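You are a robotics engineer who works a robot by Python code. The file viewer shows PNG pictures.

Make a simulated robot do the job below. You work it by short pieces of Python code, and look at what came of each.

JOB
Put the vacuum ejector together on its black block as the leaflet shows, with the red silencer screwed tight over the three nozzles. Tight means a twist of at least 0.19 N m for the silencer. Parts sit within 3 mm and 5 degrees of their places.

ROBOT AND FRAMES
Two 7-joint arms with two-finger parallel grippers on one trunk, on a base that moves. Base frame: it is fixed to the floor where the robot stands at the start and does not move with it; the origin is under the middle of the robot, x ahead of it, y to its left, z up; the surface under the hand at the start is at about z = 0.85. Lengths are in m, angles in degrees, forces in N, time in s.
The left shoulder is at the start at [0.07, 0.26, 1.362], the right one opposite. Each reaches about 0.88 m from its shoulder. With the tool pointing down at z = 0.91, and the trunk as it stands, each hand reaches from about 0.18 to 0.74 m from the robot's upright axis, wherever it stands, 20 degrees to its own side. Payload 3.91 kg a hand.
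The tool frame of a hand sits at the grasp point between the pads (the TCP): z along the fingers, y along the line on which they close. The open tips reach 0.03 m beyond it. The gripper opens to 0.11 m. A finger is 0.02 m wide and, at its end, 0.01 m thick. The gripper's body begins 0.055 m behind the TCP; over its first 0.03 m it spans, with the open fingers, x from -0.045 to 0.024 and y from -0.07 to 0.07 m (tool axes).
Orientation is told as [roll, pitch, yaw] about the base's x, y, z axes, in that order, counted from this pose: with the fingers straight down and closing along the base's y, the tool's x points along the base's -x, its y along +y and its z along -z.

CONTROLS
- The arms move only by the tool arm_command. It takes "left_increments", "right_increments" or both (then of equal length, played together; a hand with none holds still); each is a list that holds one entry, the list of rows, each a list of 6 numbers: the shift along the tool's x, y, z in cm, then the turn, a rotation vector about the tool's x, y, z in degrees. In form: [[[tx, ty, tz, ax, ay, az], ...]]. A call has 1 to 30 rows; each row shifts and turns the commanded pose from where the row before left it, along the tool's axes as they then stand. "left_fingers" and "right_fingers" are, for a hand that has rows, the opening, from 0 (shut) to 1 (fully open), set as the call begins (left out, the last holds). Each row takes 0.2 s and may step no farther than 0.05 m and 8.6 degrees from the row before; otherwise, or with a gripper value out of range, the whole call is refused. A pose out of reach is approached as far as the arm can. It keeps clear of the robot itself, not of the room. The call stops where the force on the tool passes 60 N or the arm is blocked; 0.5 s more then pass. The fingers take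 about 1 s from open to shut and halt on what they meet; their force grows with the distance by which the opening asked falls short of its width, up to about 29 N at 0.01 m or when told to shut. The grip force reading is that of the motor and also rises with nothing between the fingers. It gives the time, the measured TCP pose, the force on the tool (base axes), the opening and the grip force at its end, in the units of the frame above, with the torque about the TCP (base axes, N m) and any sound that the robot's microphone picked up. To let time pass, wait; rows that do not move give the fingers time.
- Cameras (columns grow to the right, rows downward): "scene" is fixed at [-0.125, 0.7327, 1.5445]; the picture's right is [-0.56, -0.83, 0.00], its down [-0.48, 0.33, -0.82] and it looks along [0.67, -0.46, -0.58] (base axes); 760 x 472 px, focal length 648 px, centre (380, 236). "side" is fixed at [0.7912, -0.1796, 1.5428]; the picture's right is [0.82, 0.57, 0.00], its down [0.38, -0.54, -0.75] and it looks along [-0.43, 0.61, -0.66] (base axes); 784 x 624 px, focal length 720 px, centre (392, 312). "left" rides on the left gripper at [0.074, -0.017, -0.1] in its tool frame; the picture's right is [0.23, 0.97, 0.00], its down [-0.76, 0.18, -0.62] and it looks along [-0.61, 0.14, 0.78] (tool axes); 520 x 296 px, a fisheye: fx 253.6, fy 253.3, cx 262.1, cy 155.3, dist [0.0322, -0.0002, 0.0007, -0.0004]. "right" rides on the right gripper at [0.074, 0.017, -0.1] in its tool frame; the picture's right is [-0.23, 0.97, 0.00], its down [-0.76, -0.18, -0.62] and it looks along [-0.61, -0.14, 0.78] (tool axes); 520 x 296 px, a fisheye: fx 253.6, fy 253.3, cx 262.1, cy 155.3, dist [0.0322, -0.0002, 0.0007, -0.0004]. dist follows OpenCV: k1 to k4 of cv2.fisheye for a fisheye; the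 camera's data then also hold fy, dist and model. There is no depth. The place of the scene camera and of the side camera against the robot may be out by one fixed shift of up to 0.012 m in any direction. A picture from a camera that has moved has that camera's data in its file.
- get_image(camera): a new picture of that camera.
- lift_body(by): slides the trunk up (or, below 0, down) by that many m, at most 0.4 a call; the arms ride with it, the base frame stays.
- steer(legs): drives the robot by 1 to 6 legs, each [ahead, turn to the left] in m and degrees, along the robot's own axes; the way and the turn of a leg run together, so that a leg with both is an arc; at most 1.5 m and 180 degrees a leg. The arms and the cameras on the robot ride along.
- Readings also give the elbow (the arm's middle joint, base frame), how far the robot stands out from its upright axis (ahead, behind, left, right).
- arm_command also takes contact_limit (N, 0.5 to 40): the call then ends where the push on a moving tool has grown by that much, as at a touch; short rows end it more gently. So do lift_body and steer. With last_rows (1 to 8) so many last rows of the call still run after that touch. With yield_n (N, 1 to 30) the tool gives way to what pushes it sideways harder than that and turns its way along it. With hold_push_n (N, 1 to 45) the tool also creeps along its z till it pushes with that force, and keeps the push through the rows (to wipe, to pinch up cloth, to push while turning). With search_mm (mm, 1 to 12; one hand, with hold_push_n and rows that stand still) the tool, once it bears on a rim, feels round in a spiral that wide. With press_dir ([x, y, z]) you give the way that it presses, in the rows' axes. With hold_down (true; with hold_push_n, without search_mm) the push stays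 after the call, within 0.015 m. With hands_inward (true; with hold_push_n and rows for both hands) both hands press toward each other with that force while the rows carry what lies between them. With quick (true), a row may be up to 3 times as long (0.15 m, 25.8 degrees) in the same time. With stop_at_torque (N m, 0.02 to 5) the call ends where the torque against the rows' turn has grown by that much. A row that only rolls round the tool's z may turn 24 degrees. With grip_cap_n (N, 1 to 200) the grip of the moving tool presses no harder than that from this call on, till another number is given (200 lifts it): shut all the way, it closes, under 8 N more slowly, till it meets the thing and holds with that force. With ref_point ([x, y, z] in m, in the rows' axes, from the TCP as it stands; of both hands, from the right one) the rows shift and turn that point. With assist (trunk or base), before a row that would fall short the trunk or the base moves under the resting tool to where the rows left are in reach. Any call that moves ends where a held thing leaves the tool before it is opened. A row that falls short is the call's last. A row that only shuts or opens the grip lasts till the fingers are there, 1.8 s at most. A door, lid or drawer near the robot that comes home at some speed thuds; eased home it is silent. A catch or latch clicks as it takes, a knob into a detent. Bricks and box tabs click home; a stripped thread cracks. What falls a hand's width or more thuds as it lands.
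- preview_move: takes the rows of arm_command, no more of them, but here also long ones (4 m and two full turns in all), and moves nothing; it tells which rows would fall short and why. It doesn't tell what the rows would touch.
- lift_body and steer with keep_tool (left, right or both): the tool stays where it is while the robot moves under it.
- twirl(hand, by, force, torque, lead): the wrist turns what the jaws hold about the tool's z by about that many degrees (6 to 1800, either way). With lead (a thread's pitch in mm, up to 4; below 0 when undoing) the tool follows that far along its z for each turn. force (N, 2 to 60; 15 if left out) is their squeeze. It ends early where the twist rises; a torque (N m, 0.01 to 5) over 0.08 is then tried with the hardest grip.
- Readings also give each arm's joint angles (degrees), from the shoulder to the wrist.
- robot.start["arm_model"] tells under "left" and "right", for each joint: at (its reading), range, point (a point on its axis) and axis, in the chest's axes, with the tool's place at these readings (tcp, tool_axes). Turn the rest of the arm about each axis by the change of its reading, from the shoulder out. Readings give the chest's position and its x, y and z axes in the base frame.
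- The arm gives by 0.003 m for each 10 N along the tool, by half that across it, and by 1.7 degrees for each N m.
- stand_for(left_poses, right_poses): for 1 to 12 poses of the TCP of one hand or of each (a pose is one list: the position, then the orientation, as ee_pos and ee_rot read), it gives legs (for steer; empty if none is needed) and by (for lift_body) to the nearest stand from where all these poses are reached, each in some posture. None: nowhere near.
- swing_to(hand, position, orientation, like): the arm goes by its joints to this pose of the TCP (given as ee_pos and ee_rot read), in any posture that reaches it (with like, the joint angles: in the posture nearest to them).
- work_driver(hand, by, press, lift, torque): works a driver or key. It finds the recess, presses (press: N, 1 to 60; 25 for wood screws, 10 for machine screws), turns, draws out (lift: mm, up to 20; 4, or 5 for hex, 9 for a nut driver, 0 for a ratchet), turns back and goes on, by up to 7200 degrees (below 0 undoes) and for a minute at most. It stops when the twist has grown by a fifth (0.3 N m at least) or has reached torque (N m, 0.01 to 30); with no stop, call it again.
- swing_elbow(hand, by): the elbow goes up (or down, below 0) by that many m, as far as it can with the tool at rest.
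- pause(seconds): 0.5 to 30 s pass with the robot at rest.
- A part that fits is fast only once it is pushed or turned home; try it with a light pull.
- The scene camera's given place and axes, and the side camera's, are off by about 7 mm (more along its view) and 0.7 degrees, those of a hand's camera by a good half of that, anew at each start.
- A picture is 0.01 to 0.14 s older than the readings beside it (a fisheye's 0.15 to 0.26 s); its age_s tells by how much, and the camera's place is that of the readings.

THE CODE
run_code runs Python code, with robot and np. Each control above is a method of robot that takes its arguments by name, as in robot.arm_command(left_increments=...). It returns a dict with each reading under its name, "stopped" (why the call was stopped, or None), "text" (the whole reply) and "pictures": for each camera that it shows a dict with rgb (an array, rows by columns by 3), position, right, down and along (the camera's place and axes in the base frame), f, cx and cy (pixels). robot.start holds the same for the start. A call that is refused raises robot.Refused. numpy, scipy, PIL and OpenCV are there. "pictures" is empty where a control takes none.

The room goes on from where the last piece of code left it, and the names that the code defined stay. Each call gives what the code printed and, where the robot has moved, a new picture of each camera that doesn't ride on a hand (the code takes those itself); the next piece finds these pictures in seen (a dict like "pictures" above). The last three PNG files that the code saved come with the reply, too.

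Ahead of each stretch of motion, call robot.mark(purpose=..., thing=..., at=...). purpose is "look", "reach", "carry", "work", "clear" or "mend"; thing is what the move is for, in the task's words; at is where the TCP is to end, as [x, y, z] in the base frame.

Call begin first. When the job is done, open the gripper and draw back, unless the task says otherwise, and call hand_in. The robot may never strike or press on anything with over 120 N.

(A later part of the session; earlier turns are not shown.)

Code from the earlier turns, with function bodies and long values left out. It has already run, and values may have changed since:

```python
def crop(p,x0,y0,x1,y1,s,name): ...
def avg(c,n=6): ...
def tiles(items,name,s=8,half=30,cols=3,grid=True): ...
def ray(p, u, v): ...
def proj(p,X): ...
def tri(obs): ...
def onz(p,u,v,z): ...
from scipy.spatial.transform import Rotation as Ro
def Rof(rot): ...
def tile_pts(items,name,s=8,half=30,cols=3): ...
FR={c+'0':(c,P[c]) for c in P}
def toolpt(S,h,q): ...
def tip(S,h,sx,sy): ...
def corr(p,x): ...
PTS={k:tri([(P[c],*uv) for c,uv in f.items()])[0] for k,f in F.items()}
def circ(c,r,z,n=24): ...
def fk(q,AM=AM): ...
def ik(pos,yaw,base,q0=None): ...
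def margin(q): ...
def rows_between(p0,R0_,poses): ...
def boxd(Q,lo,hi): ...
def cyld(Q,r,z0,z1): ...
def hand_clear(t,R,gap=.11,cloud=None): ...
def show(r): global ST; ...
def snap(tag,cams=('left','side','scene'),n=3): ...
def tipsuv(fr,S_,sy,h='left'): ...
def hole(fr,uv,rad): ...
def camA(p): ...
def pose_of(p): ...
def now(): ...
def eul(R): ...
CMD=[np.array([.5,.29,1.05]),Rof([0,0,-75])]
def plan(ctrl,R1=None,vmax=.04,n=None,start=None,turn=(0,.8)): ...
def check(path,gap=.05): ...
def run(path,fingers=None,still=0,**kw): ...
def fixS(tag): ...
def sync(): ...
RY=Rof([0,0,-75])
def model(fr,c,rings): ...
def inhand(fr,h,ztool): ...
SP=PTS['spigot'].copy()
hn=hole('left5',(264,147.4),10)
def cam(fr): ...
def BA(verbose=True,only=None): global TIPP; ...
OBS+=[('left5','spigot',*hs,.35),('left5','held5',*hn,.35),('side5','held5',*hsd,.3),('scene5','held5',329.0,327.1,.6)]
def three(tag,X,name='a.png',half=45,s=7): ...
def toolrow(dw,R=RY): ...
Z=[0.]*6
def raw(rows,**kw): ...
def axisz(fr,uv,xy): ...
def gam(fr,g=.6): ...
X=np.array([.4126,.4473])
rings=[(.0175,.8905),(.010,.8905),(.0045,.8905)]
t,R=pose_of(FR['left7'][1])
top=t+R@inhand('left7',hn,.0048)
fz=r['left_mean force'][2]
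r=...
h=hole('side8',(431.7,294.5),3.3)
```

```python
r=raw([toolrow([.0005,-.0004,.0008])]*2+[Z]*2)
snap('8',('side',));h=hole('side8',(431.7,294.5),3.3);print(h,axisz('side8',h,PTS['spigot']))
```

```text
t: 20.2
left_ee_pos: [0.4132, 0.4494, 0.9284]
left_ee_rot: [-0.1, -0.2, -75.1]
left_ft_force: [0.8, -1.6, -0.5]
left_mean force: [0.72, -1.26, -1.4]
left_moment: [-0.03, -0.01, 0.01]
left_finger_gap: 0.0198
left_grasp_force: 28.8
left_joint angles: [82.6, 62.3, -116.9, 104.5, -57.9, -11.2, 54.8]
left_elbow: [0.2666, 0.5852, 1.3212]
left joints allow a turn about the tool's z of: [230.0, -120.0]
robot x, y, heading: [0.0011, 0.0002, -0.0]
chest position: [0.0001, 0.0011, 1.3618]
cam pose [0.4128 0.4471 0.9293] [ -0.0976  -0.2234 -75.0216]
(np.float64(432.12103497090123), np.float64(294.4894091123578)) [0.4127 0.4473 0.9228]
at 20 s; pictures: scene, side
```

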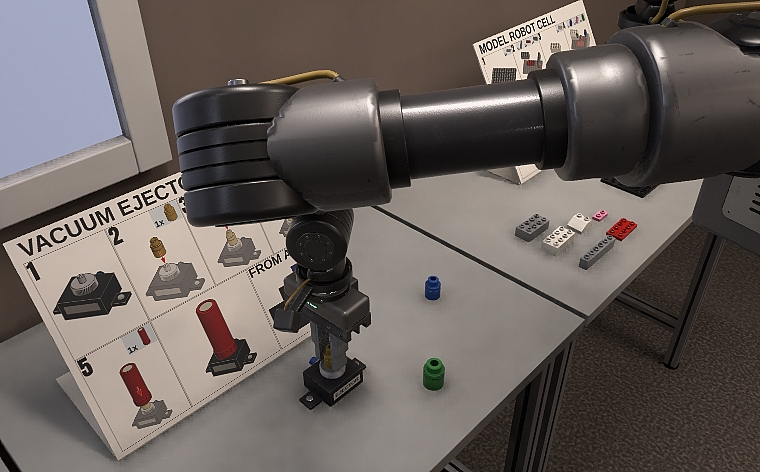

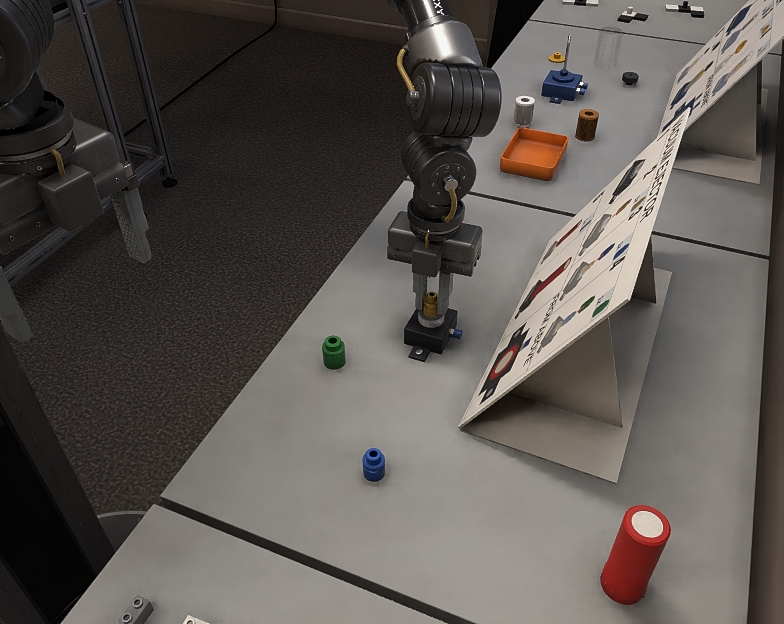

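```python
def sync():
    t,R=now();t=(t+np.array(ST['left_ee_pos']))/2
    R=Ro.from_matrix([R,Rof(ST['left_ee_rot'])]).mean().as_matrix()
    CMD[0],CMD[1]=t,R
AX=np.array([.4133,.4472])
sync();p0=CMD[0].copy()
Bl=np.array([.4833,.2142,.887])
path=[(p0,CMD[1])]*2+plan([p0+[0,0,.07],[.42,.36,1.0],[Bl[0],Bl[1]+.005,.99],[Bl[0],Bl[1],.935]],RY,vmax=.038)
check(path,.05);print(np.array([p for p,_ in path]))
robot.mark(purpose="clear",thing="brass nozzle",at=[float(x) for x in p0+[0,0,.05]])
raw([Z],left_fingers=.46)
robot.mark(purpose="reach",thing="blue nozzle",at=[float(x) for x in Bl])
run(path[2:])
snap('9')
print(hole('side9',(373.4,453.6),5.5),hole('side9',(431.7,294.5),3.3))
uv=proj(cam('left9'),PTS['blue']);h=hole('left9',uv,10);print(uv,h)
sync();print(inhand('left9',h,CMD[0][2]-PTS['blue'][2]))
crop(FR['left9'][1],0,0,520,296,2.5,'a.png')
```

```text
15 rows; leaflet clearance 0.065 every row is in reach
[[0.413  0.4483 0.9288]
 [0.413  0.4483 0.9288]
 [0.413  0.4482 0.9343]
 [0.4131 0.4471 0.9496]
 [0.4135 0.4418 0.9723]
 [0.415  0.4236 0.9947]
 [0.4182 0.3904 0.9995]
 [0.4266 0.3547 0.9987]
 [0.4391 0.3193 0.9969]
 [0.4535 0.2856 0.9947]
 [0.467  0.2551 0.9882]
 [0.4771 0.2315 0.9739]
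 [0.482  0.2189 0.9551]
 [0.4832 0.2149 0.9405]
 [0.4833 0.2142 0.935 ]]
t: 21.0
left_ee_pos: [0.4135, 0.4497, 0.9283]
left_ee_rot: [-0.1, -0.2, -75.1]
left_ft_force: [-0.4, -0.1, 0.0]
left_mean force: [0.11, -0.7, -0.41]
left_moment: [0.0, -0.01, 0.0]
left_finger_gap: 0.0508
left_grasp_force: 0.0
left_joint angles: [82.5, 62.3, -116.9, 104.4, -57.9, -11.1, 54.7]
left_elbow: [0.2666, 0.5852, 1.3212]
left joints allow a turn about the tool's z of: [230.0, -120.0]
robot x, y, heading: [0.0011, 0.0002, -0.0]
chest position: [-0.0002, 0.0009, 1.3601]
cam pose [0.413  0.4474 0.9292] [ -0.1081  -0.2275 -75.021 ]
t: 24.1
left_ee_pos: [0.4866, 0.214, 0.935]
left_ee_rot: [-0.3, 0.1, -75.0]
left_ft_force: [-0.1, -0.7, 0.0]
left_moment: [-0.01, -0.01, 0.03]
left_finger_gap: 0.0508
left_grasp_force: 0.0
left_joint angles: [81.9, 27.8, -111.6, 98.0, -65.7, -10.4, 84.3]
left_elbow: [0.4123, 0.4107, 1.2999]
left joints allow a turn about the tool's z of: [260.0, -90.0]
robot x, y, heading: [0.0011, 0.0002, -0.0]
chest position: [-0.0002, 0.0007, 1.36]
cam pose [0.4854 0.2125 0.9344] [ -0.1626  -0.0207 -74.9802] cmd [0.4833 0.2142 0.935 ]
(np.float64(373.43874569966715), np.float64(453.94607721841305)) (np.float64(432.32370873329046), np.float64(294.5957638782093))
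[262.2148  98.2592] (np.float64(260.2683593395627), np.float64(96.79294051831019))
[ 0.0027 -0.0031  0.0496]
at 24 s; pictures: scene, side, a.png
```

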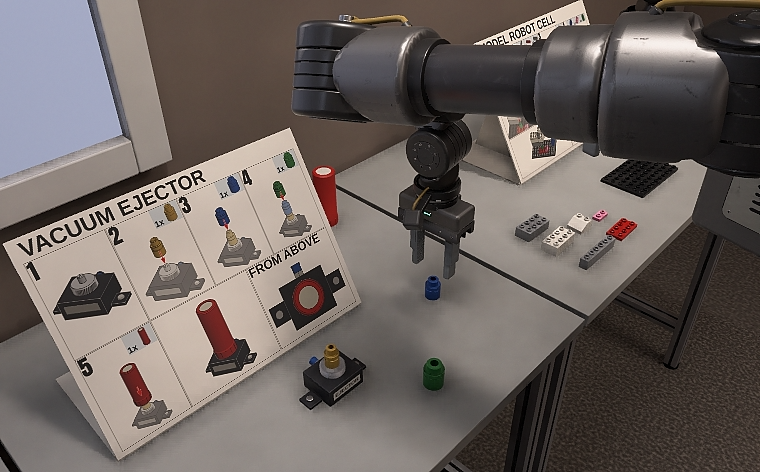

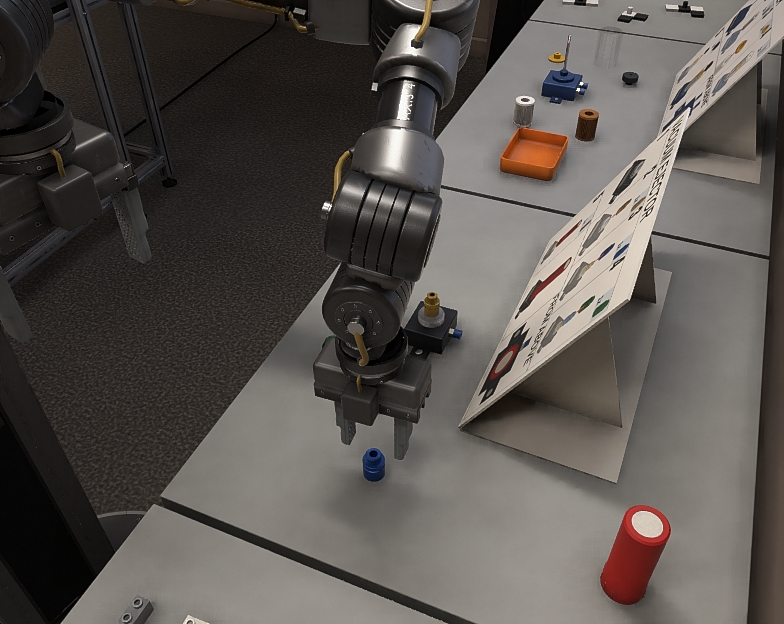

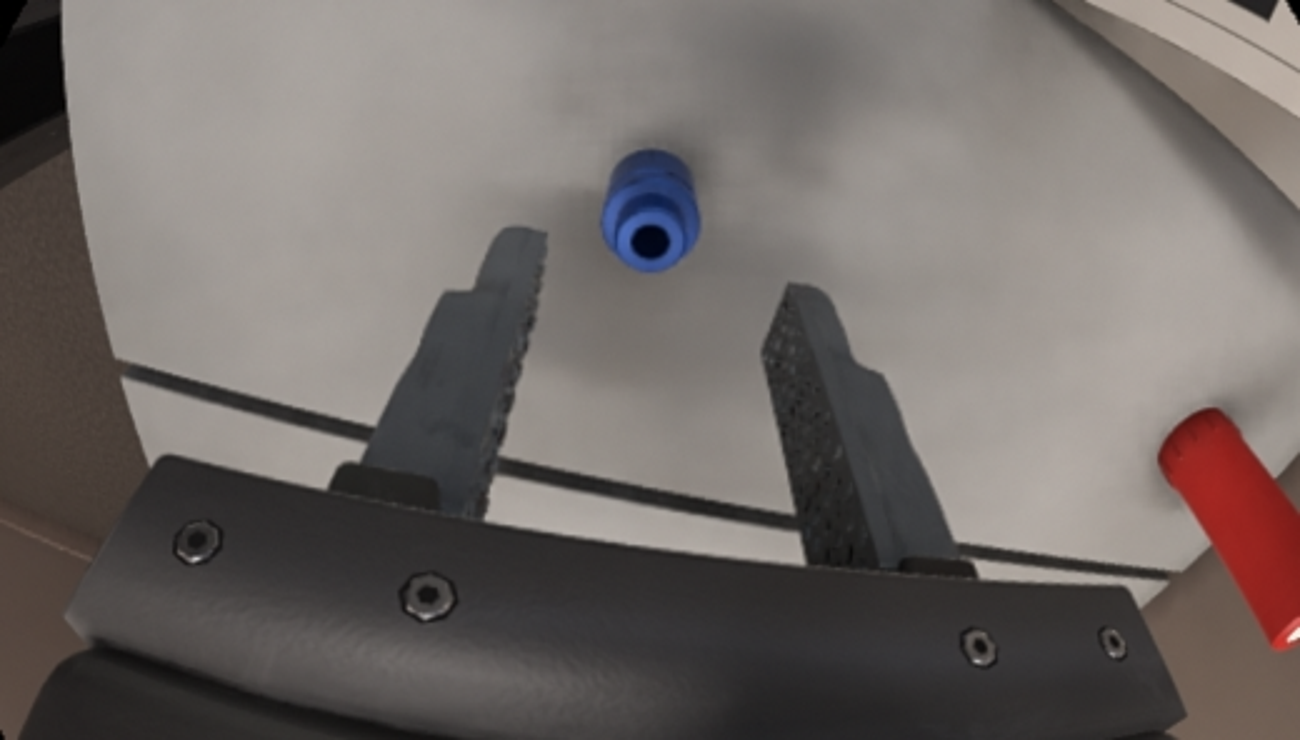

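```python
OBS.append(('left9','blue',*h,.4))
G=CMD[0]+CMD[1]@inhand('left9',h,CMD[0][2]-PTS['blue'][2]);G[2]=.887;print(G)
run(plan([[G[0],G[1],.915],G],RY,vmax=.016))
r=raw([Z],left_fingers=0)
snap('10',('left',));sync();ZG=CMD[0][2]
hn=hole('left10',(265,150),13);ih=inhand('left10',hn,ZG-PTS['blue'][2]);print(hn,ih)
crop(FR['left10'][1],160,50,360,220,4,'b.png')
if .02<r['left_finger_gap']<.028 and abs(ih[0])<.004:
    off=RY@np.array([ih[0],0,0]);H=np.array([AX[0]-off[0],AX[1]-off[1],.989])
    robot.mark(purpose="carry",thing="blue nozzle",at=[float(H[0]),float(H[1]),.951])
    path=plan([[G[0],G[1],.98],[.43,.32,1.01],[H[0],H[1]-.02,1.01],H],RY,vmax=.038)
    check(path,.025)
    run(path)
    snap('11');three('11',[*AX,.945],half=50,s=6)
```

```text
[0.4822 0.2151 0.887 ]
t: 25.5
left_ee_pos: [0.4806, 0.2168, 0.8883]
left_ee_rot: [0.0, 0.4, -74.9]
left_ft_force: [-0.7, 0.1, -0.1]
left_moment: [0.01, -0.02, -0.01]
left_finger_gap: 0.0508
left_grasp_force: 0.0
left_joint angles: [76.6, 26.9, -113.0, 93.0, -61.8, -13.6, 80.3]
left_elbow: [0.4072, 0.404, 1.2678]
left joints allow a turn about the tool's z of: [260.0, -100.0]
robot x, y, heading: [0.0011, 0.0002, -0.0]
chest position: [-0.0001, 0.0007, 1.36]
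cam pose [0.4805 0.2165 0.8883] [  0.1287   0.2915 -75.0823] cmd [0.4822 0.2151 0.887 ]
t: 26.4
left_ee_pos: [0.4804, 0.2173, 0.8883]
left_ee_rot: [0.1, 0.3, -74.9]
left_ft_force: [-0.3, 0.6, 0.2]
left_mean force: [-0.07, 0.17, 0.23]
left_moment: [-0.03, 0.0, 0.01]
left_finger_gap: 0.0244
left_grasp_force: 28.3
left_joint angles: [76.5, 27.0, -112.9, 93.1, -61.7, -13.7, 80.2]
left_elbow: [0.4077, 0.4085, 1.2688]
left joints allow a turn about the tool's z of: [260.0, -100.0]
robot x, y, heading: [0.0011, 0.0002, -0.0]
chest position: [-0.0003, 0.0007, 1.36]
cam pose [0.4795 0.2163 0.8868] [  0.0294   0.2895 -74.9935]
(np.float64(263.27071080023006), np.float64(155.1620683897063)) [-0.0042  0.0003  0.0024]
at 26 s; pictures: scene, side, b.png
```

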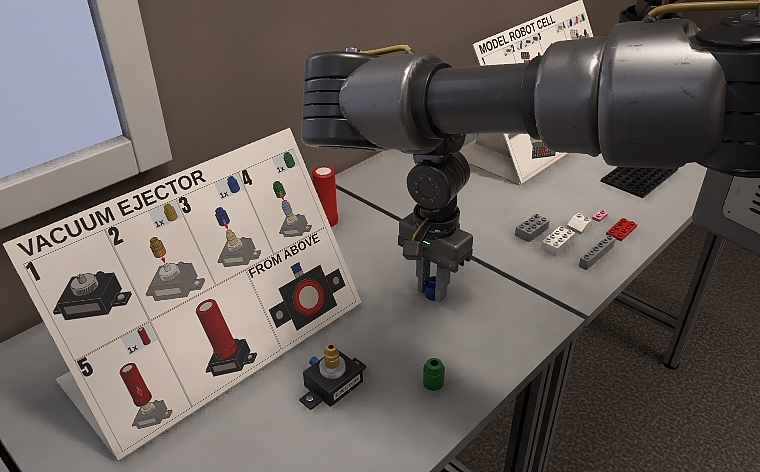

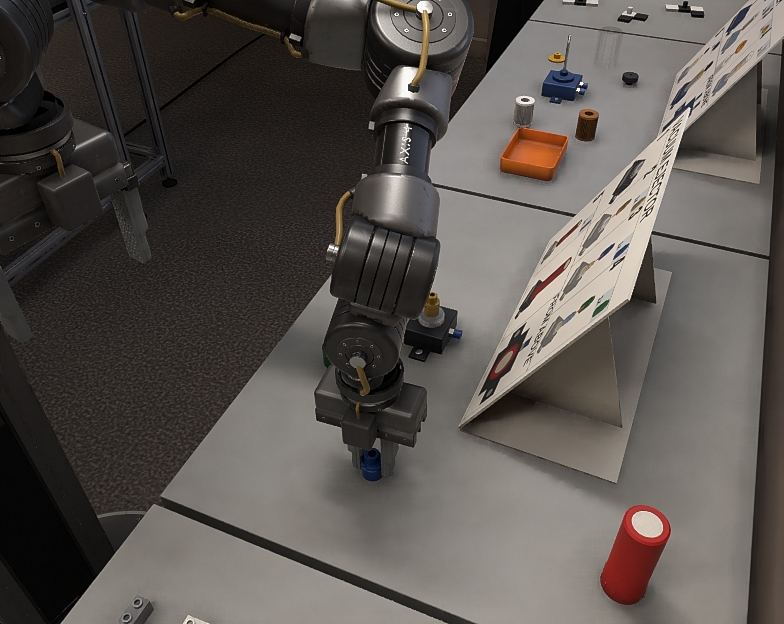

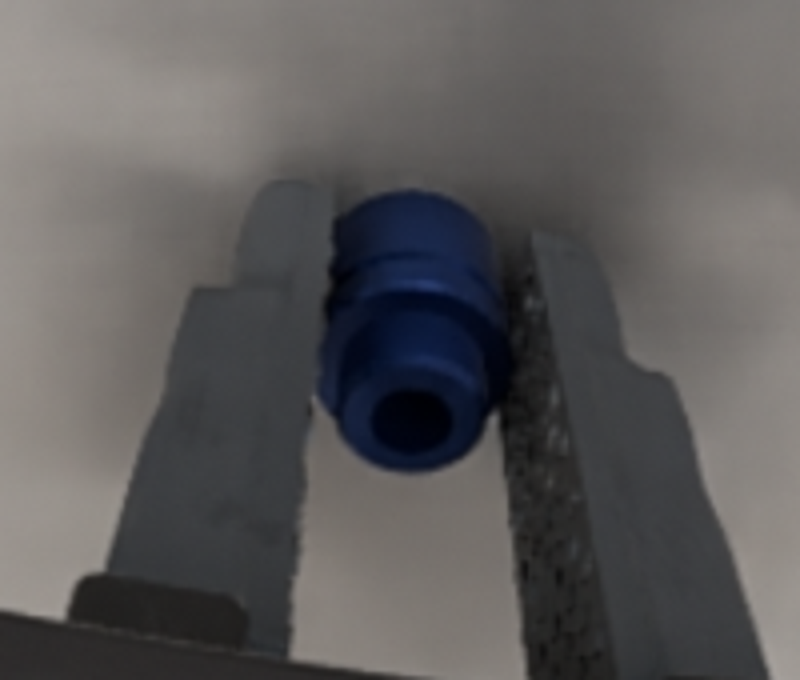

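```python
off=RY@np.array([-.0038,0,0]);H=np.array([AX[0]-off[0],AX[1]-off[1],.989])
robot.mark(purpose="carry",thing="blue nozzle",at=[float(H[0]),float(H[1]),.951])
p0=CMD[0]
path=plan([[p0[0],p0[1],.98],[.43,.32,1.01],[H[0],H[1]-.02,1.01],H],RY,vmax=.038)
check(path,.025)
run(path)
snap('11');three('11',[*AX,.945],half=50,s=6)
def rel(tag,top_held_z,rad_held,tgt,rad_t,rs=(4,3.3)):
    t,R=pose_of(FR['left'+tag][1]);Xh=t+R@ih
    a=hole('left'+tag,hn,rad_held);b=hole('side'+tag,proj(cam('side'+tag),Xh),rs[0])
    c=hole('left'+tag,proj(cam('left'+tag),tgt),rad_t);d=hole('side'+tag,proj(cam('side'+tag),tgt),rs[1])
    print(np.array([a,b,c,d]).round(1).tolist())
    N,e=tri([(cam('left'+tag),*a),(cam('side'+tag),*b)]);S_,e2=tri([(cam('left'+tag),*c),(cam('side'+tag),*d)])
    print('held',N,e,'target',S_,e2,'diff',N-S_,'in hand',R.T@(N-t));return N,S_
N,S_=rel('11',None,13,np.array([.4127,.4473,.9228]),7)
```

```text
13 rows; leaflet clearance 0.084 every row is in reach
t: 29.5
left_ee_pos: [0.4114, 0.4507, 0.9878]
left_ee_rot: [0.0, -0.1, -74.9]
left_ft_force: [1.3, 0.9, -0.7]
left_moment: [-0.02, -0.01, 0.01]
left_finger_gap: 0.0244
left_grasp_force: 28.7
left_joint angles: [90.5, 65.6, -114.9, 110.9, -66.7, -8.2, 58.5]
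left_elbow: [0.2519, 0.5904, 1.3519]
left joints allow a turn about the tool's z of: [230.0, -110.0]
robot x, y, heading: [0.0011, 0.0002, -0.0]
chest position: [-0.0002, 0.0008, 1.3597]
cam pose [0.4114 0.4494 0.9886] [  0.0944  -0.2004 -75.1135] cmd [0.4123 0.4509 0.989 ]
[[263.1, 154.8], [432.9, 257.1], [263.8, 95.1], [432.3, 294.6]]
held [0.4126 0.4457 0.9863] [np.float64(0.0), np.float64(0.0)] target [0.4131 0.4467 0.9232] [np.float64(0.3), np.float64(0.3)] diff [-0.0005 -0.001   0.0631] in hand [-0.0038  0.0002  0.0023]
at 30 s; pictures: scene, side, a.png
```

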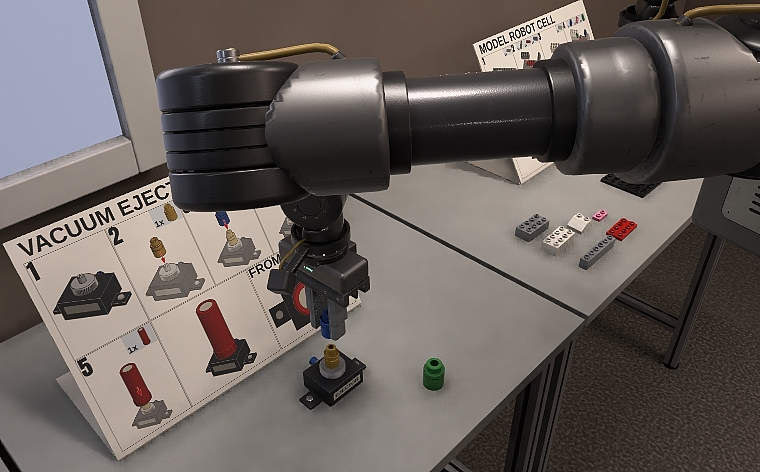

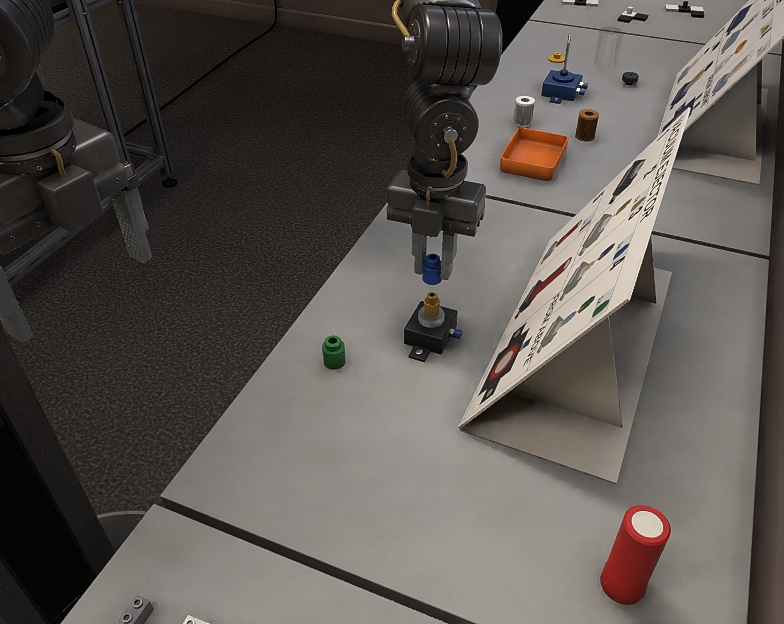

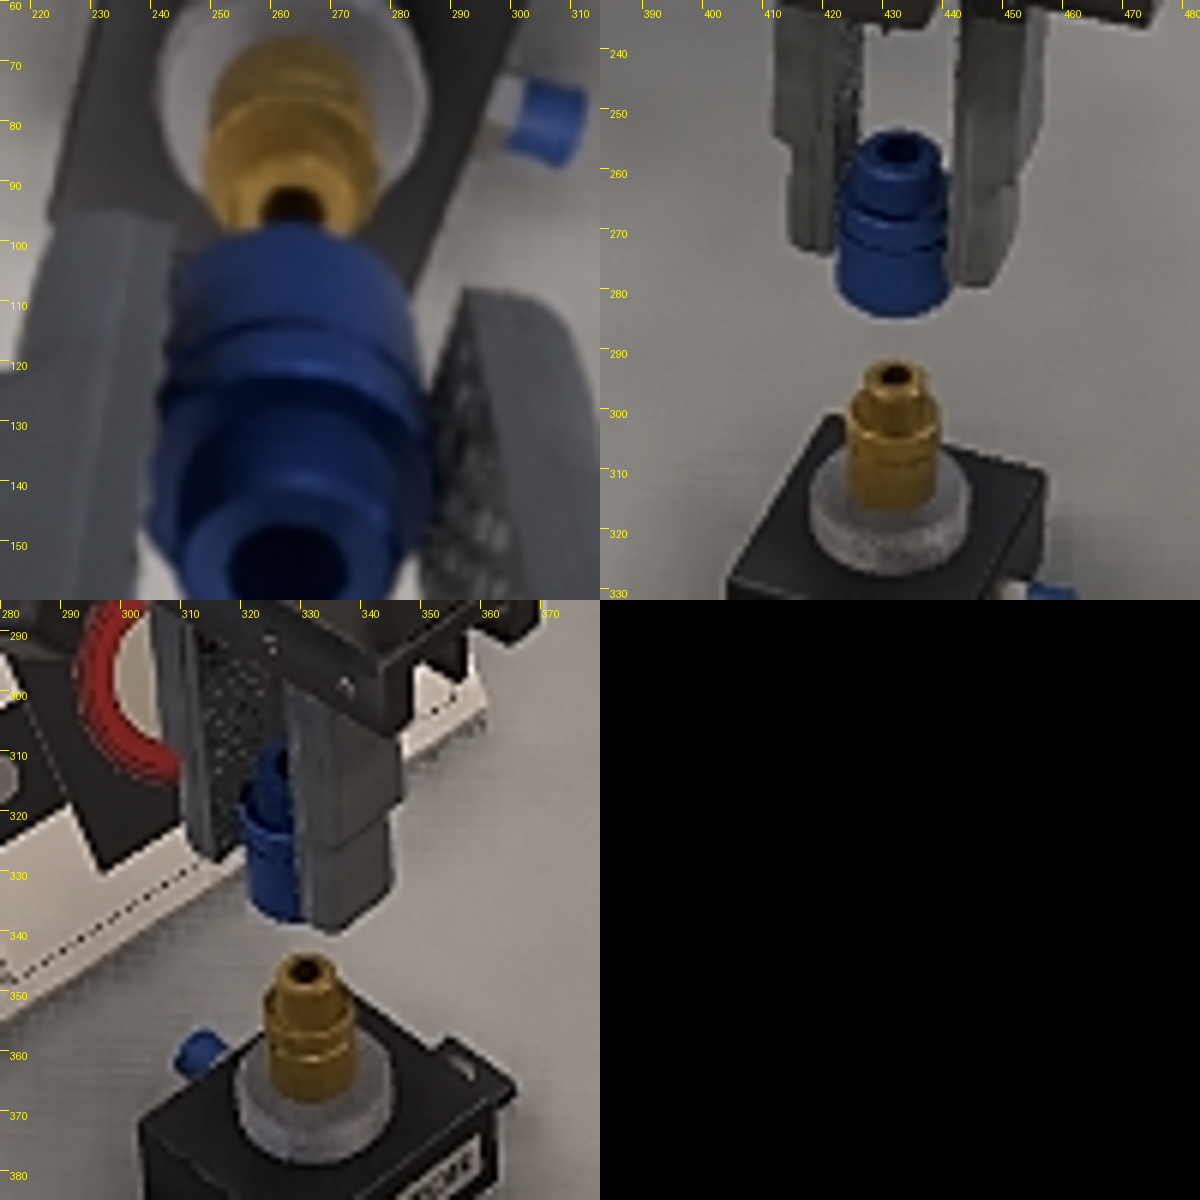

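```python
def down(dxy,ds,**kw):
    p0=CMD[0].copy()
    path=[(np.array([*(p0[:2]+np.array(dxy)*min(1,(i+1)/3)),p0[2]-d]),CMD[1]) for i,d in enumerate(ds)]
    return run(path,**kw)
r=down([.0002,.0001],[.004,.009,.014,.019,.023,.026,.029,.031,.033,.035,.037,.0385,.040,.0415],contact_limit=5)
snap('12');three('12',[*AX,.925],half=45,s=6)
h=hole('side12',(432.8,279),4);print(h,axisz('side12',h,PTS['spigot']),hole('left12',hn,13))
```

```text
t: 32.9
left_ee_pos: [0.4131, 0.451, 0.9521]
left_ee_rot: [0.0, -0.1, -74.9]
left_ft_force: [-0.1, -0.3, 0.3]
left_moment: [0.05, 0.01, -0.01]
left_finger_gap: 0.0244
left_grasp_force: 28.7
left_joint angles: [85.0, 63.9, -115.3, 106.9, -61.7, -10.3, 55.9]
left_elbow: [0.2602, 0.5875, 1.3249]
right_ee_pos: [0.3124, 0.0489, 1.1877]
right_ee_rot: [0.0, 0.1, 0.0]
right_ft_force: [0.4, 0.5, -0.4]
right_moment: [-0.01, -0.01, 0.01]
right_finger_gap: 0.1099
right_grasp_force: 0.1
right_joint angles: [117.3, -10.0, -95.4, 120.3, -67.1, 18.0, -137.4]
right_elbow: [0.3986, -0.1667, 1.5267]
left joints allow a turn about the tool's z of: [230.0, -110.0]
trunk travel left (down, up): [-0.871, 0.069]
robot x, y, heading: [0.0011, 0.0002, -0.0]
stands out: [0.481, 0.284, 0.665, 0.326]
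chest position: [-0.0003, 0.001, 1.3596]
chest axes: [[1.0, -0.0001, -0.0001], [0.0001, 1.0, -0.0004], [0.0001, 0.0004, 1.0]]
stopped in row 14 (left hand): the force on the tool changed by as much as was asked; the commanded pose now lies on the row's line, as far along as the tool got
cam pose [0.4123 0.4494 0.9512] [ -0.0072  -0.2699 -74.9671] cmd [0.4125 0.451  0.9475]
(np.float64(433.1226030436399), np.float64(279.89092424478633)) [0.4132 0.4476 0.9479] (np.float64(263.04068664713697), np.float64(154.32471613440407))
at 33 s; pictures: scene, side, a.png
```

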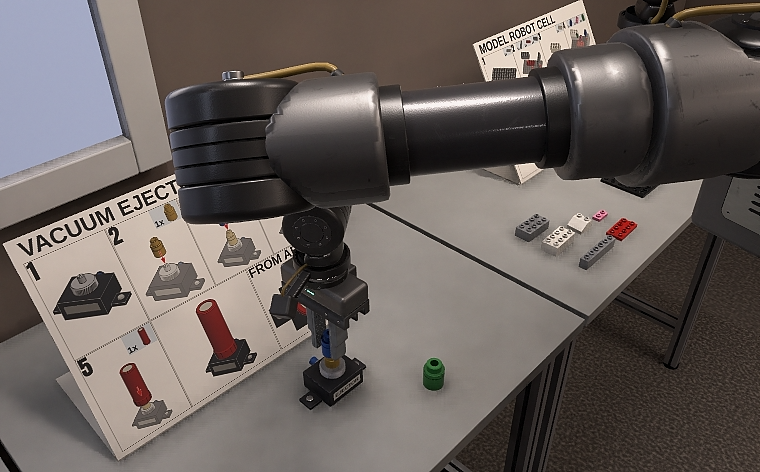

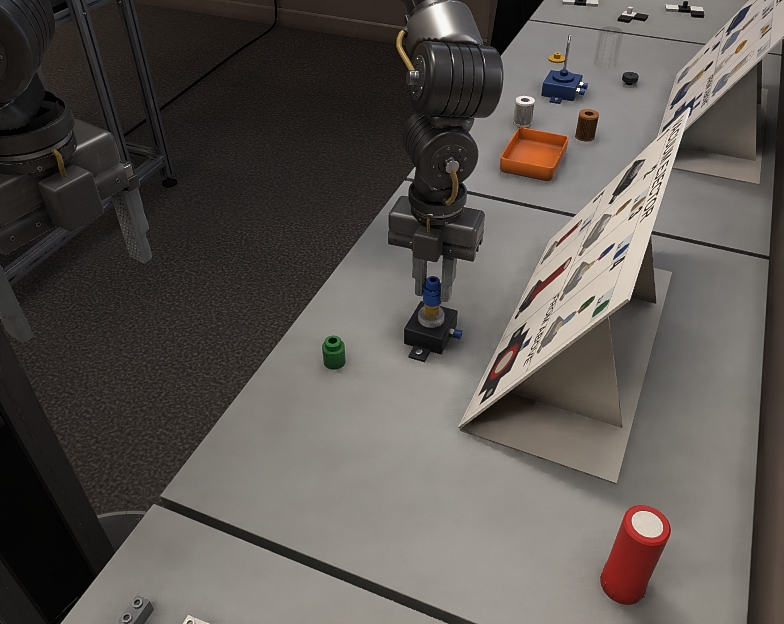

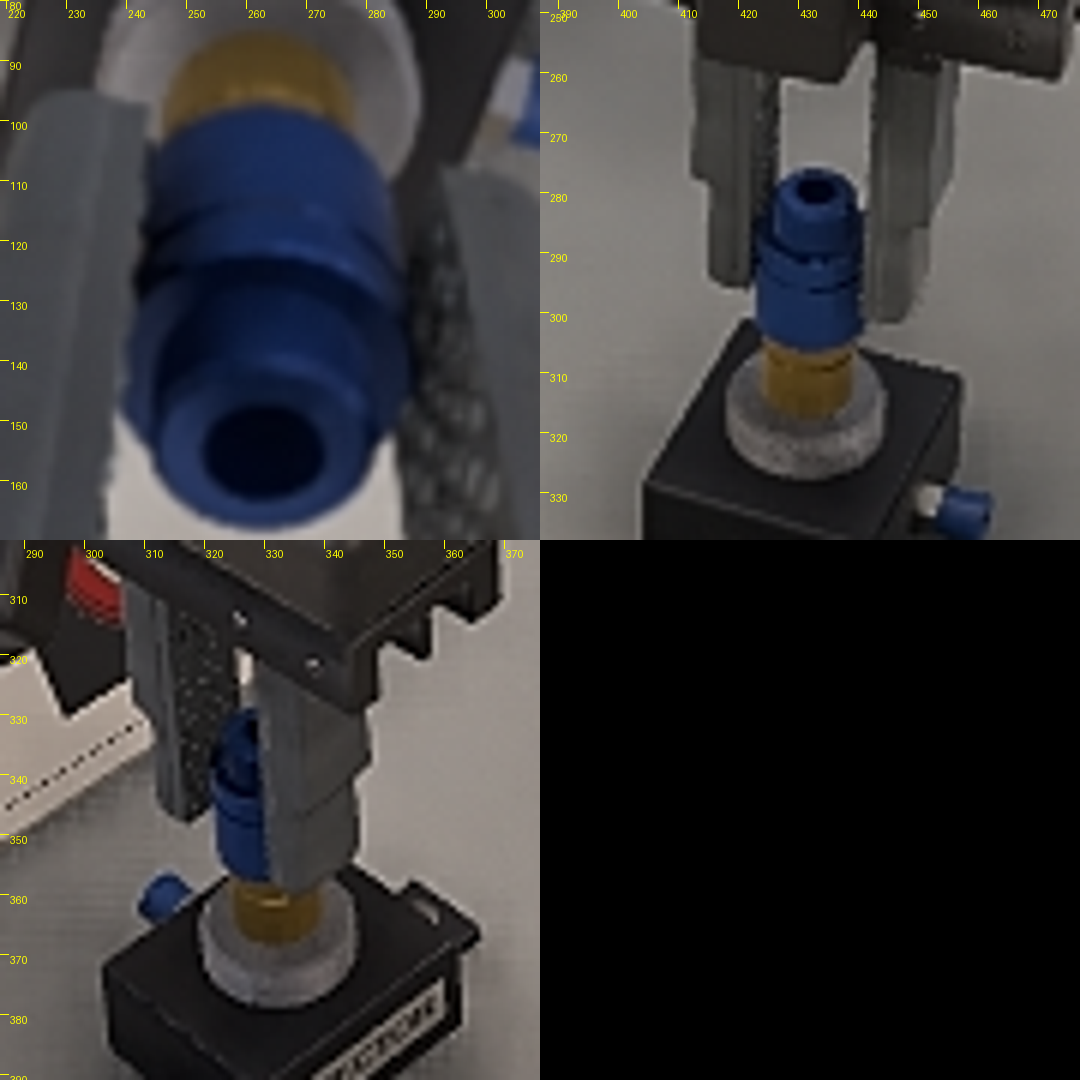

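```python
robot.mark(purpose="work",thing="blue nozzle",at=[.413,.451,.951])
r=raw([Z]*4,hold_push_n=15)
d=r['left_ft_force'][2]*.00037+.0017
r=raw([toolrow([0,0,d/3])]*3+[Z]*2)
snap('13',('side','left'));h=hole('side13',(432.8,279),4);print(d,h,axisz('side13',h,PTS['spigot']),hole('left13',hn,13))
```

```text
t: 33.9
left_ee_pos: [0.4129, 0.4508, 0.9519]
left_ee_rot: [0.4, -0.2, -75.0]
left_ft_force: [0.6, 1.1, 15.3]
left_mean force: [-0.49, 1.46, 11.83]
left_moment: [0.01, 0.0, 0.0]
left_finger_gap: 0.0244
left_grasp_force: 29.2
left_joint angles: [84.7, 63.9, -115.2, 106.7, -61.4, -10.5, 55.6]
left_elbow: [0.2611, 0.5857, 1.332]
left joints allow a turn about the tool's z of: [230.0, -120.0]
robot x, y, heading: [0.0011, 0.0002, -0.0]
chest position: [-0.0014, -0.0002, 1.3616]
cam pose [0.4126 0.4501 0.9513] [  0.3558  -0.2902 -75.0443]
t: 35.0
left_ee_pos: [0.4124, 0.4515, 0.9513]
left_ee_rot: [0.0, -0.2, -75.0]
left_ft_force: [0.6, -0.2, 0.0]
left_mean force: [0.34, 0.19, -0.43]
left_moment: [0.0, 0.01, 0.01]
left_finger_gap: 0.0244
left_grasp_force: 28.9
left_joint angles: [84.9, 64.2, -115.0, 107.1, -61.9, -10.5, 55.8]
left_elbow: [0.2564, 0.5892, 1.3341]
left joints allow a turn about the tool's z of: [230.0, -110.0]
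robot x, y, heading: [0.0011, 0.0002, -0.0]
chest position: [0.0013, -0.0006, 1.3609]
cam pose [0.4116 0.4499 0.9522] [ -0.0344  -0.235  -75.0132]
0.007361 (np.float64(432.5681494466966), np.float64(278.96137832803765)) [0.4125 0.4472 0.9495] (np.float64(263.0680489945669), np.float64(154.723020869519))
at 35 s; pictures: scene, side
```

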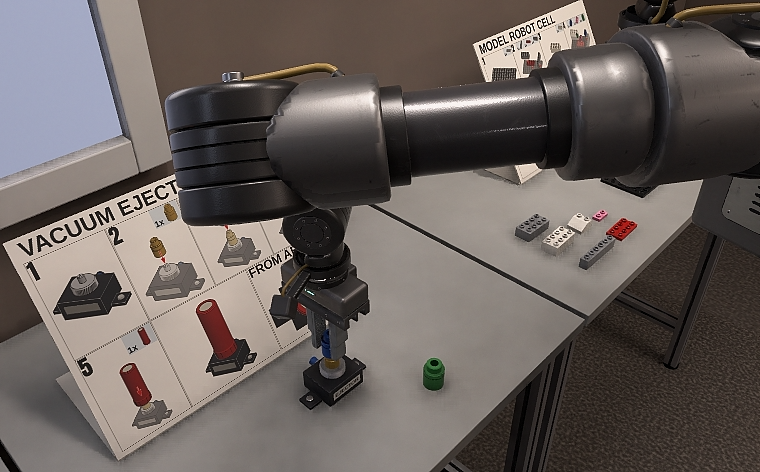

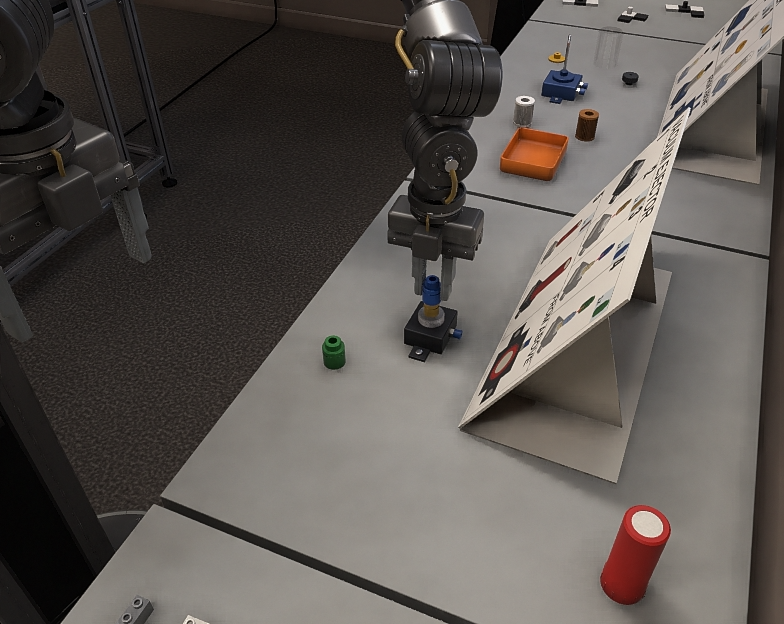

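```python
robot.mark(purpose="clear",thing="blue nozzle",at=[.412,.451,1.0])
raw([toolrow([0,0,-.001]),Z],left_fingers=.5)
sync();p0=CMD[0].copy()
Gr=np.array([.3348,.3296,.887])
path=plan([p0+[0,0,.075],[Gr[0]+.003,Gr[1]+.005,1.015],[Gr[0],Gr[1],.94]],RY,vmax=.033)
check(path,.055);print(np.array([p for p,_ in path]))
robot.mark(purpose="reach",thing="green nozzle",at=[float(x) for x in Gr])
```

```text
t: 36.1
left_ee_pos: [0.4124, 0.4517, 0.9511]
left_ee_rot: [0.0, -0.2, -75.0]
left_ft_force: [0.4, 0.1, -0.7]
left_moment: [0.01, -0.02, 0.0]
left_finger_gap: 0.0555
left_grasp_force: 0.2
left_joint angles: [84.8, 64.2, -115.0, 107.1, -61.9, -10.4, 55.8]
left_elbow: [0.2564, 0.5892, 1.3341]
left joints allow a turn about the tool's z of: [230.0, -120.0]
robot x, y, heading: [0.0011, 0.0002, -0.0]
chest position: [0.0013, -0.0006, 1.361]
cam pose [0.4117 0.4503 0.952 ] [ -0.0496  -0.2471 -75.0064]
11 rows; leaflet clearance 0.078 every row is in reach
[[0.412  0.4509 0.9571]
 [0.4112 0.4497 0.9721]
 [0.4077 0.4441 0.9936]
 [0.3976 0.4283 1.0137]
 [0.3815 0.4031 1.0212]
 [0.3644 0.3762 1.0174]
 [0.3496 0.353  1.0034]
 [0.3404 0.3385 0.9816]
 [0.3364 0.3322 0.9604]
 [0.3351 0.33   0.9455]
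 [0.3348 0.3296 0.94  ]]
at 36 s; pictures: scene, side
```

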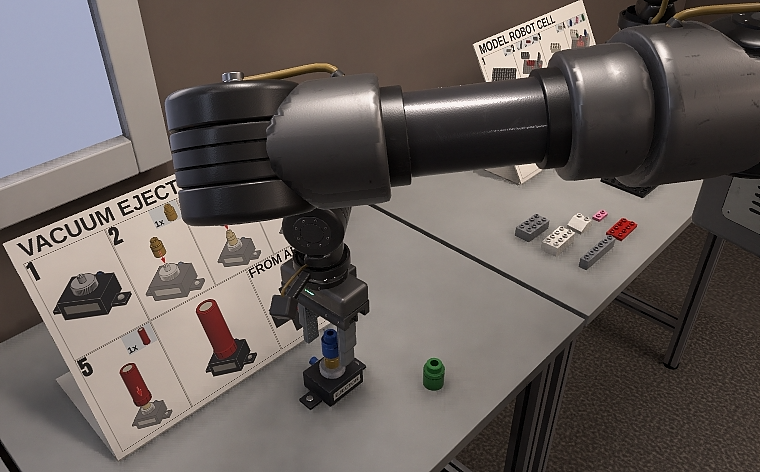

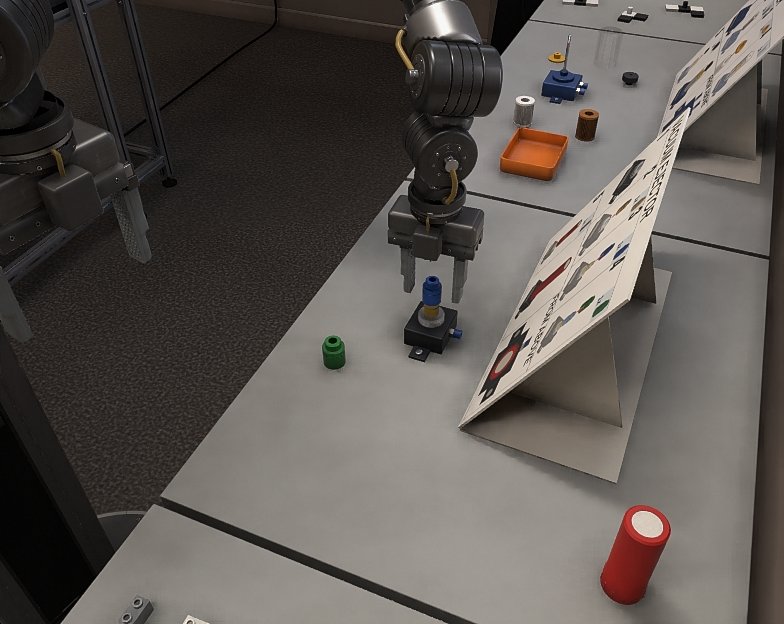

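```python
run(path)
snap('14')
print(hole('side14',(332.8,340.7),5.5));hb=hole('side14',(432.8,279.5),4);hb2=hole('scene14',(330,333),4);print(hb,hb2,tri([(cam('side14'),*hb),(cam('scene14'),*hb2)]))
def meas():
    t,R=now();return (t+np.array(ST['left_ee_pos']))/2,Ro.from_matrix([R,Rof(ST['left_ee_rot'])]).mean().as_matrix()
uv=proj(cam('left14'),PTS['green']);h=hole('left14',uv,13);print(uv,h)
t,R=meas();o=inhand('left14',h,t[2]-PTS['green'][2]);print(o,t+R@o)
crop(FR['left14'][1],0,0,520,296,2,'a.png')
tiles([(FR['side14'][1],432,300),(FR['scene14'][1],331,352)],'b.png',s=9,half=35,cols=2)
```

```text
t: 38.7
left_ee_pos: [0.3359, 0.328, 0.9396]
left_ee_rot: [0.1, -0.1, -74.9]
left_ft_force: [0.5, 0.0, 0.7]
left_moment: [-0.04, -0.02, -0.02]
left_finger_gap: 0.0555
left_grasp_force: 0.1
left_joint angles: [78.1, 52.8, -114.4, 128.4, -66.6, -26.4, 86.7]
left_elbow: [0.3117, 0.5455, 1.2966]
left joints allow a turn about the tool's z of: [260.0, -80.0]
robot x, y, heading: [0.0011, 0.0002, -0.0]
chest position: [0.0013, -0.0007, 1.3605]
cam pose [0.3349 0.3271 0.9396] [  0.0896  -0.0532 -74.9691] cmd [0.3348 0.3296 0.94  ]
(np.float64(332.800449982693), np.float64(340.78487365870546))
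(np.float64(432.5379356490371), np.float64(279.6240763367661)) (np.float64(330.2427353849674), np.float64(333.08886283033974)) (array([0.4128, 0.4467, 0.9488]), [np.float64(0.0), np.float64(0.0)])
[265.361   97.6971] (np.float64(263.39134987876804), np.float64(95.66948012438124))
[ 0.0036 -0.0013  0.0502] [0.3333 0.3307 0.8894]
at 39 s; pictures: scene, side, a.png, b.png
```

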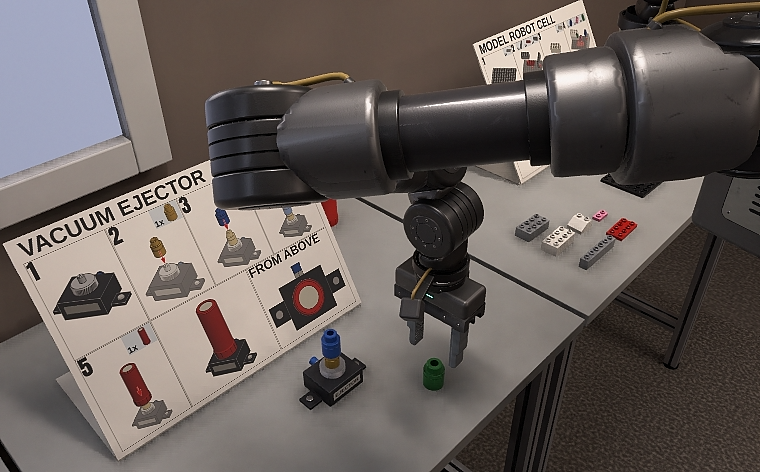

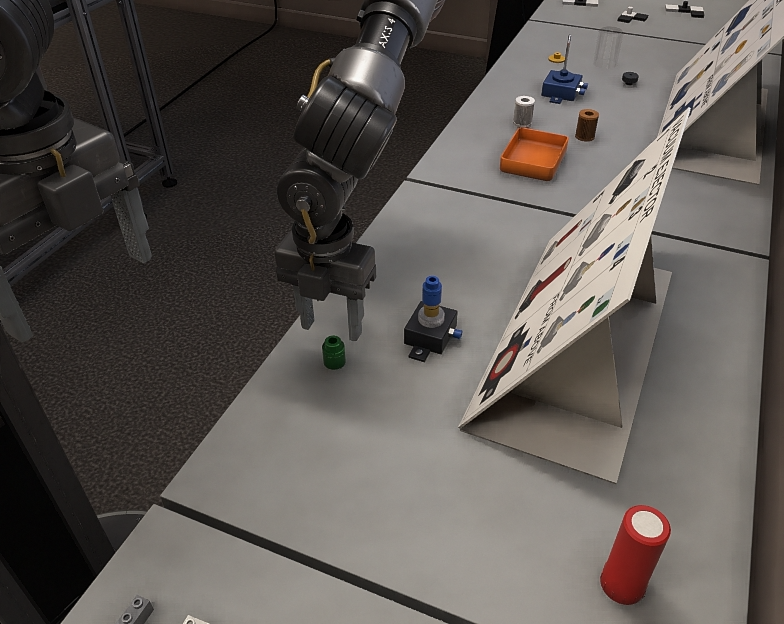

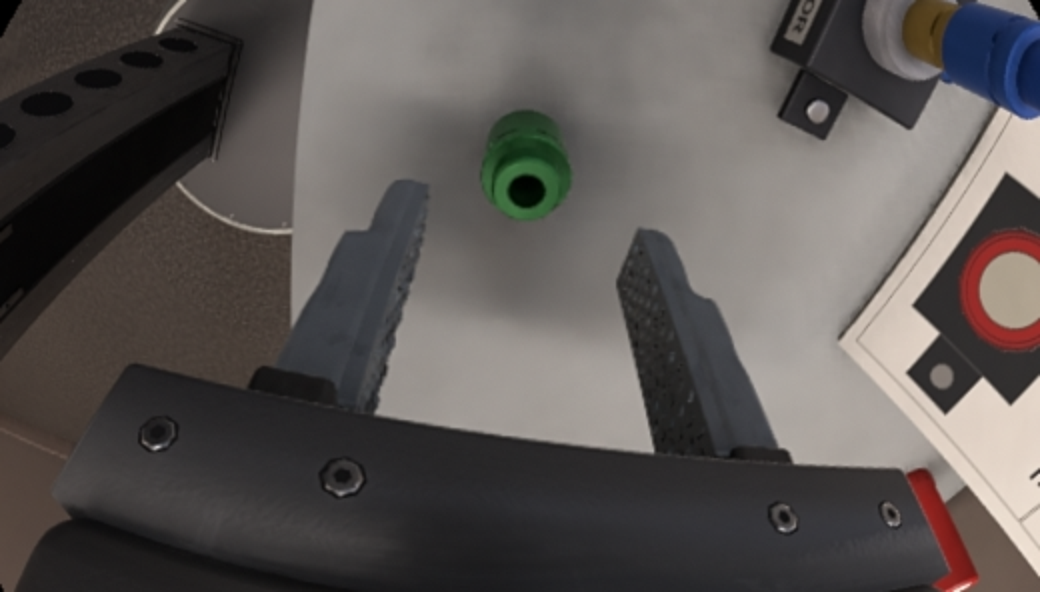

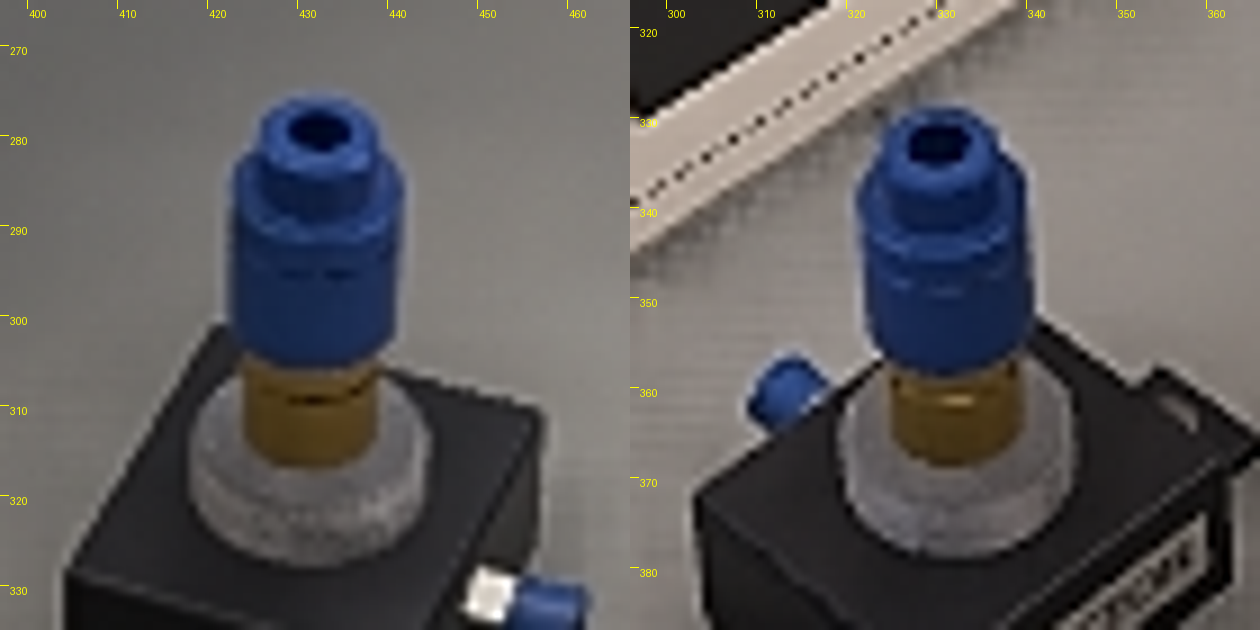

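```python
OBS.append(('left14','green',*h,.4))
G=np.array([.3335,.3308,.888])
run(plan([[G[0],G[1],.915],G],RY,vmax=.016))
r=raw([Z],left_fingers=0)
snap('15',('left',));t,R=meas();ZG=t[2];print('meas-cmd',t-CMD[0]);CMD[0]=(CMD[0]+t)/2
hn=hole('left15',(265,153),15);ih=inhand('left15',hn,ZG-PTS['green'][2]);print(hn,ih)
crop(FR['left15'][1],160,50,360,220,3,'b.png')
if .026<r['left_finger_gap']<.032 and abs(ih[0])<.005:
    off=RY@np.array([ih[0],0,0]);H=np.array([AX[0]-off[0],AX[1]-off[1],1.019])
    robot.mark(purpose="carry",thing="green nozzle",at=[float(H[0]),float(H[1]),.977])
    path=plan([[G[0],G[1],.96],[.36,.37,1.04],[H[0]-.008,H[1]-.012,1.04],H],RY,vmax=.033)
    check(path,.03)
    run(path)
    snap('16');three('16',[*AX,.975],half=52,s=6)
    N,S_=rel('16',None,15,np.array([.4128,.4467,.9488]),9,rs=(5.5,4))
```

```text
t: 40.0
left_ee_pos: [0.3333, 0.3297, 0.8883]
left_ee_rot: [0.1, -0.2, -75.0]
left_ft_force: [-0.5, 0.6, 1.1]
left_moment: [0.02, -0.01, -0.01]
left_finger_gap: 0.0555
left_grasp_force: 0.0
left_joint angles: [71.2, 51.6, -116.2, 120.8, -58.5, -30.2, 78.4]
left_elbow: [0.3111, 0.5391, 1.2646]
left joints allow a turn about the tool's z of: [250.0, -90.0]
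robot x, y, heading: [0.0011, 0.0002, -0.0]
chest position: [0.0006, -0.0003, 1.3603]
cam pose [0.3323 0.3291 0.8857] [  0.1523  -0.069  -75.0521] cmd [0.3335 0.3308 0.888 ]
t: 41.0
left_ee_pos: [0.3335, 0.3305, 0.887]
left_ee_rot: [0.1, -0.2, -75.0]
left_ft_force: [-0.3, 0.3, 0.0]
left_mean force: [-0.13, -0.03, -0.06]
left_moment: [0.0, 0.01, 0.03]
left_finger_gap: 0.0288
left_grasp_force: 28.8
left_joint angles: [71.3, 51.7, -116.1, 120.8, -58.6, -30.1, 78.4]
left_elbow: [0.3074, 0.5349, 1.2648]
left joints allow a turn about the tool's z of: [250.0, -90.0]
robot x, y, heading: [0.0011, 0.0002, -0.0]
chest position: [0.0006, -0.0003, 1.3603]
cam pose [0.3338 0.3296 0.8866] [  0.2478  -0.0759 -75.0935]
meas-cmd [ 0.0002 -0.0008 -0.0012]
(np.float64(265.20150817181644), np.float64(155.04814878341625)) [ 0.      0.0002 -0.0026]
12 rows; leaflet clearance 0.12 every row is in reach
t: 44.2
left_ee_pos: [0.412, 0.4454, 1.021]
left_ee_rot: [0.1, -0.2, -75.0]
left_ft_force: [-1.0, 0.4, -0.6]
left_moment: [0.04, -0.01, 0.0]
left_finger_gap: 0.0288
left_grasp_force: 29.5
left_joint angles: [96.9, 65.8, -116.6, 114.3, -70.1, -5.7, 61.8]
left_elbow: [0.2493, 0.5946, 1.3683]
left joints allow a turn about the tool's z of: [230.0, -110.0]
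robot x, y, heading: [0.0011, 0.0002, -0.0]
chest position: [0.0015, 0.0003, 1.3631]
cam pose [0.4111 0.4453 1.0203] [  0.0731  -0.062  -74.9902] cmd [0.4133 0.4472 1.019 ]
[[264.8, 155.0], [432.8, 233.9], [265.8, 85.1], [432.6, 279.6]]
held [0.4114 0.4451 1.0225] [np.float64(0.2), np.float64(0.2)] target [0.4119 0.4474 0.948 ] [np.float64(0.4), np.float64(0.4)] diff [-0.0005 -0.0023  0.0744] in hand [-0.0003  0.0003 -0.0022]
at 44 s; pictures: scene, side, b.png, a.png
```

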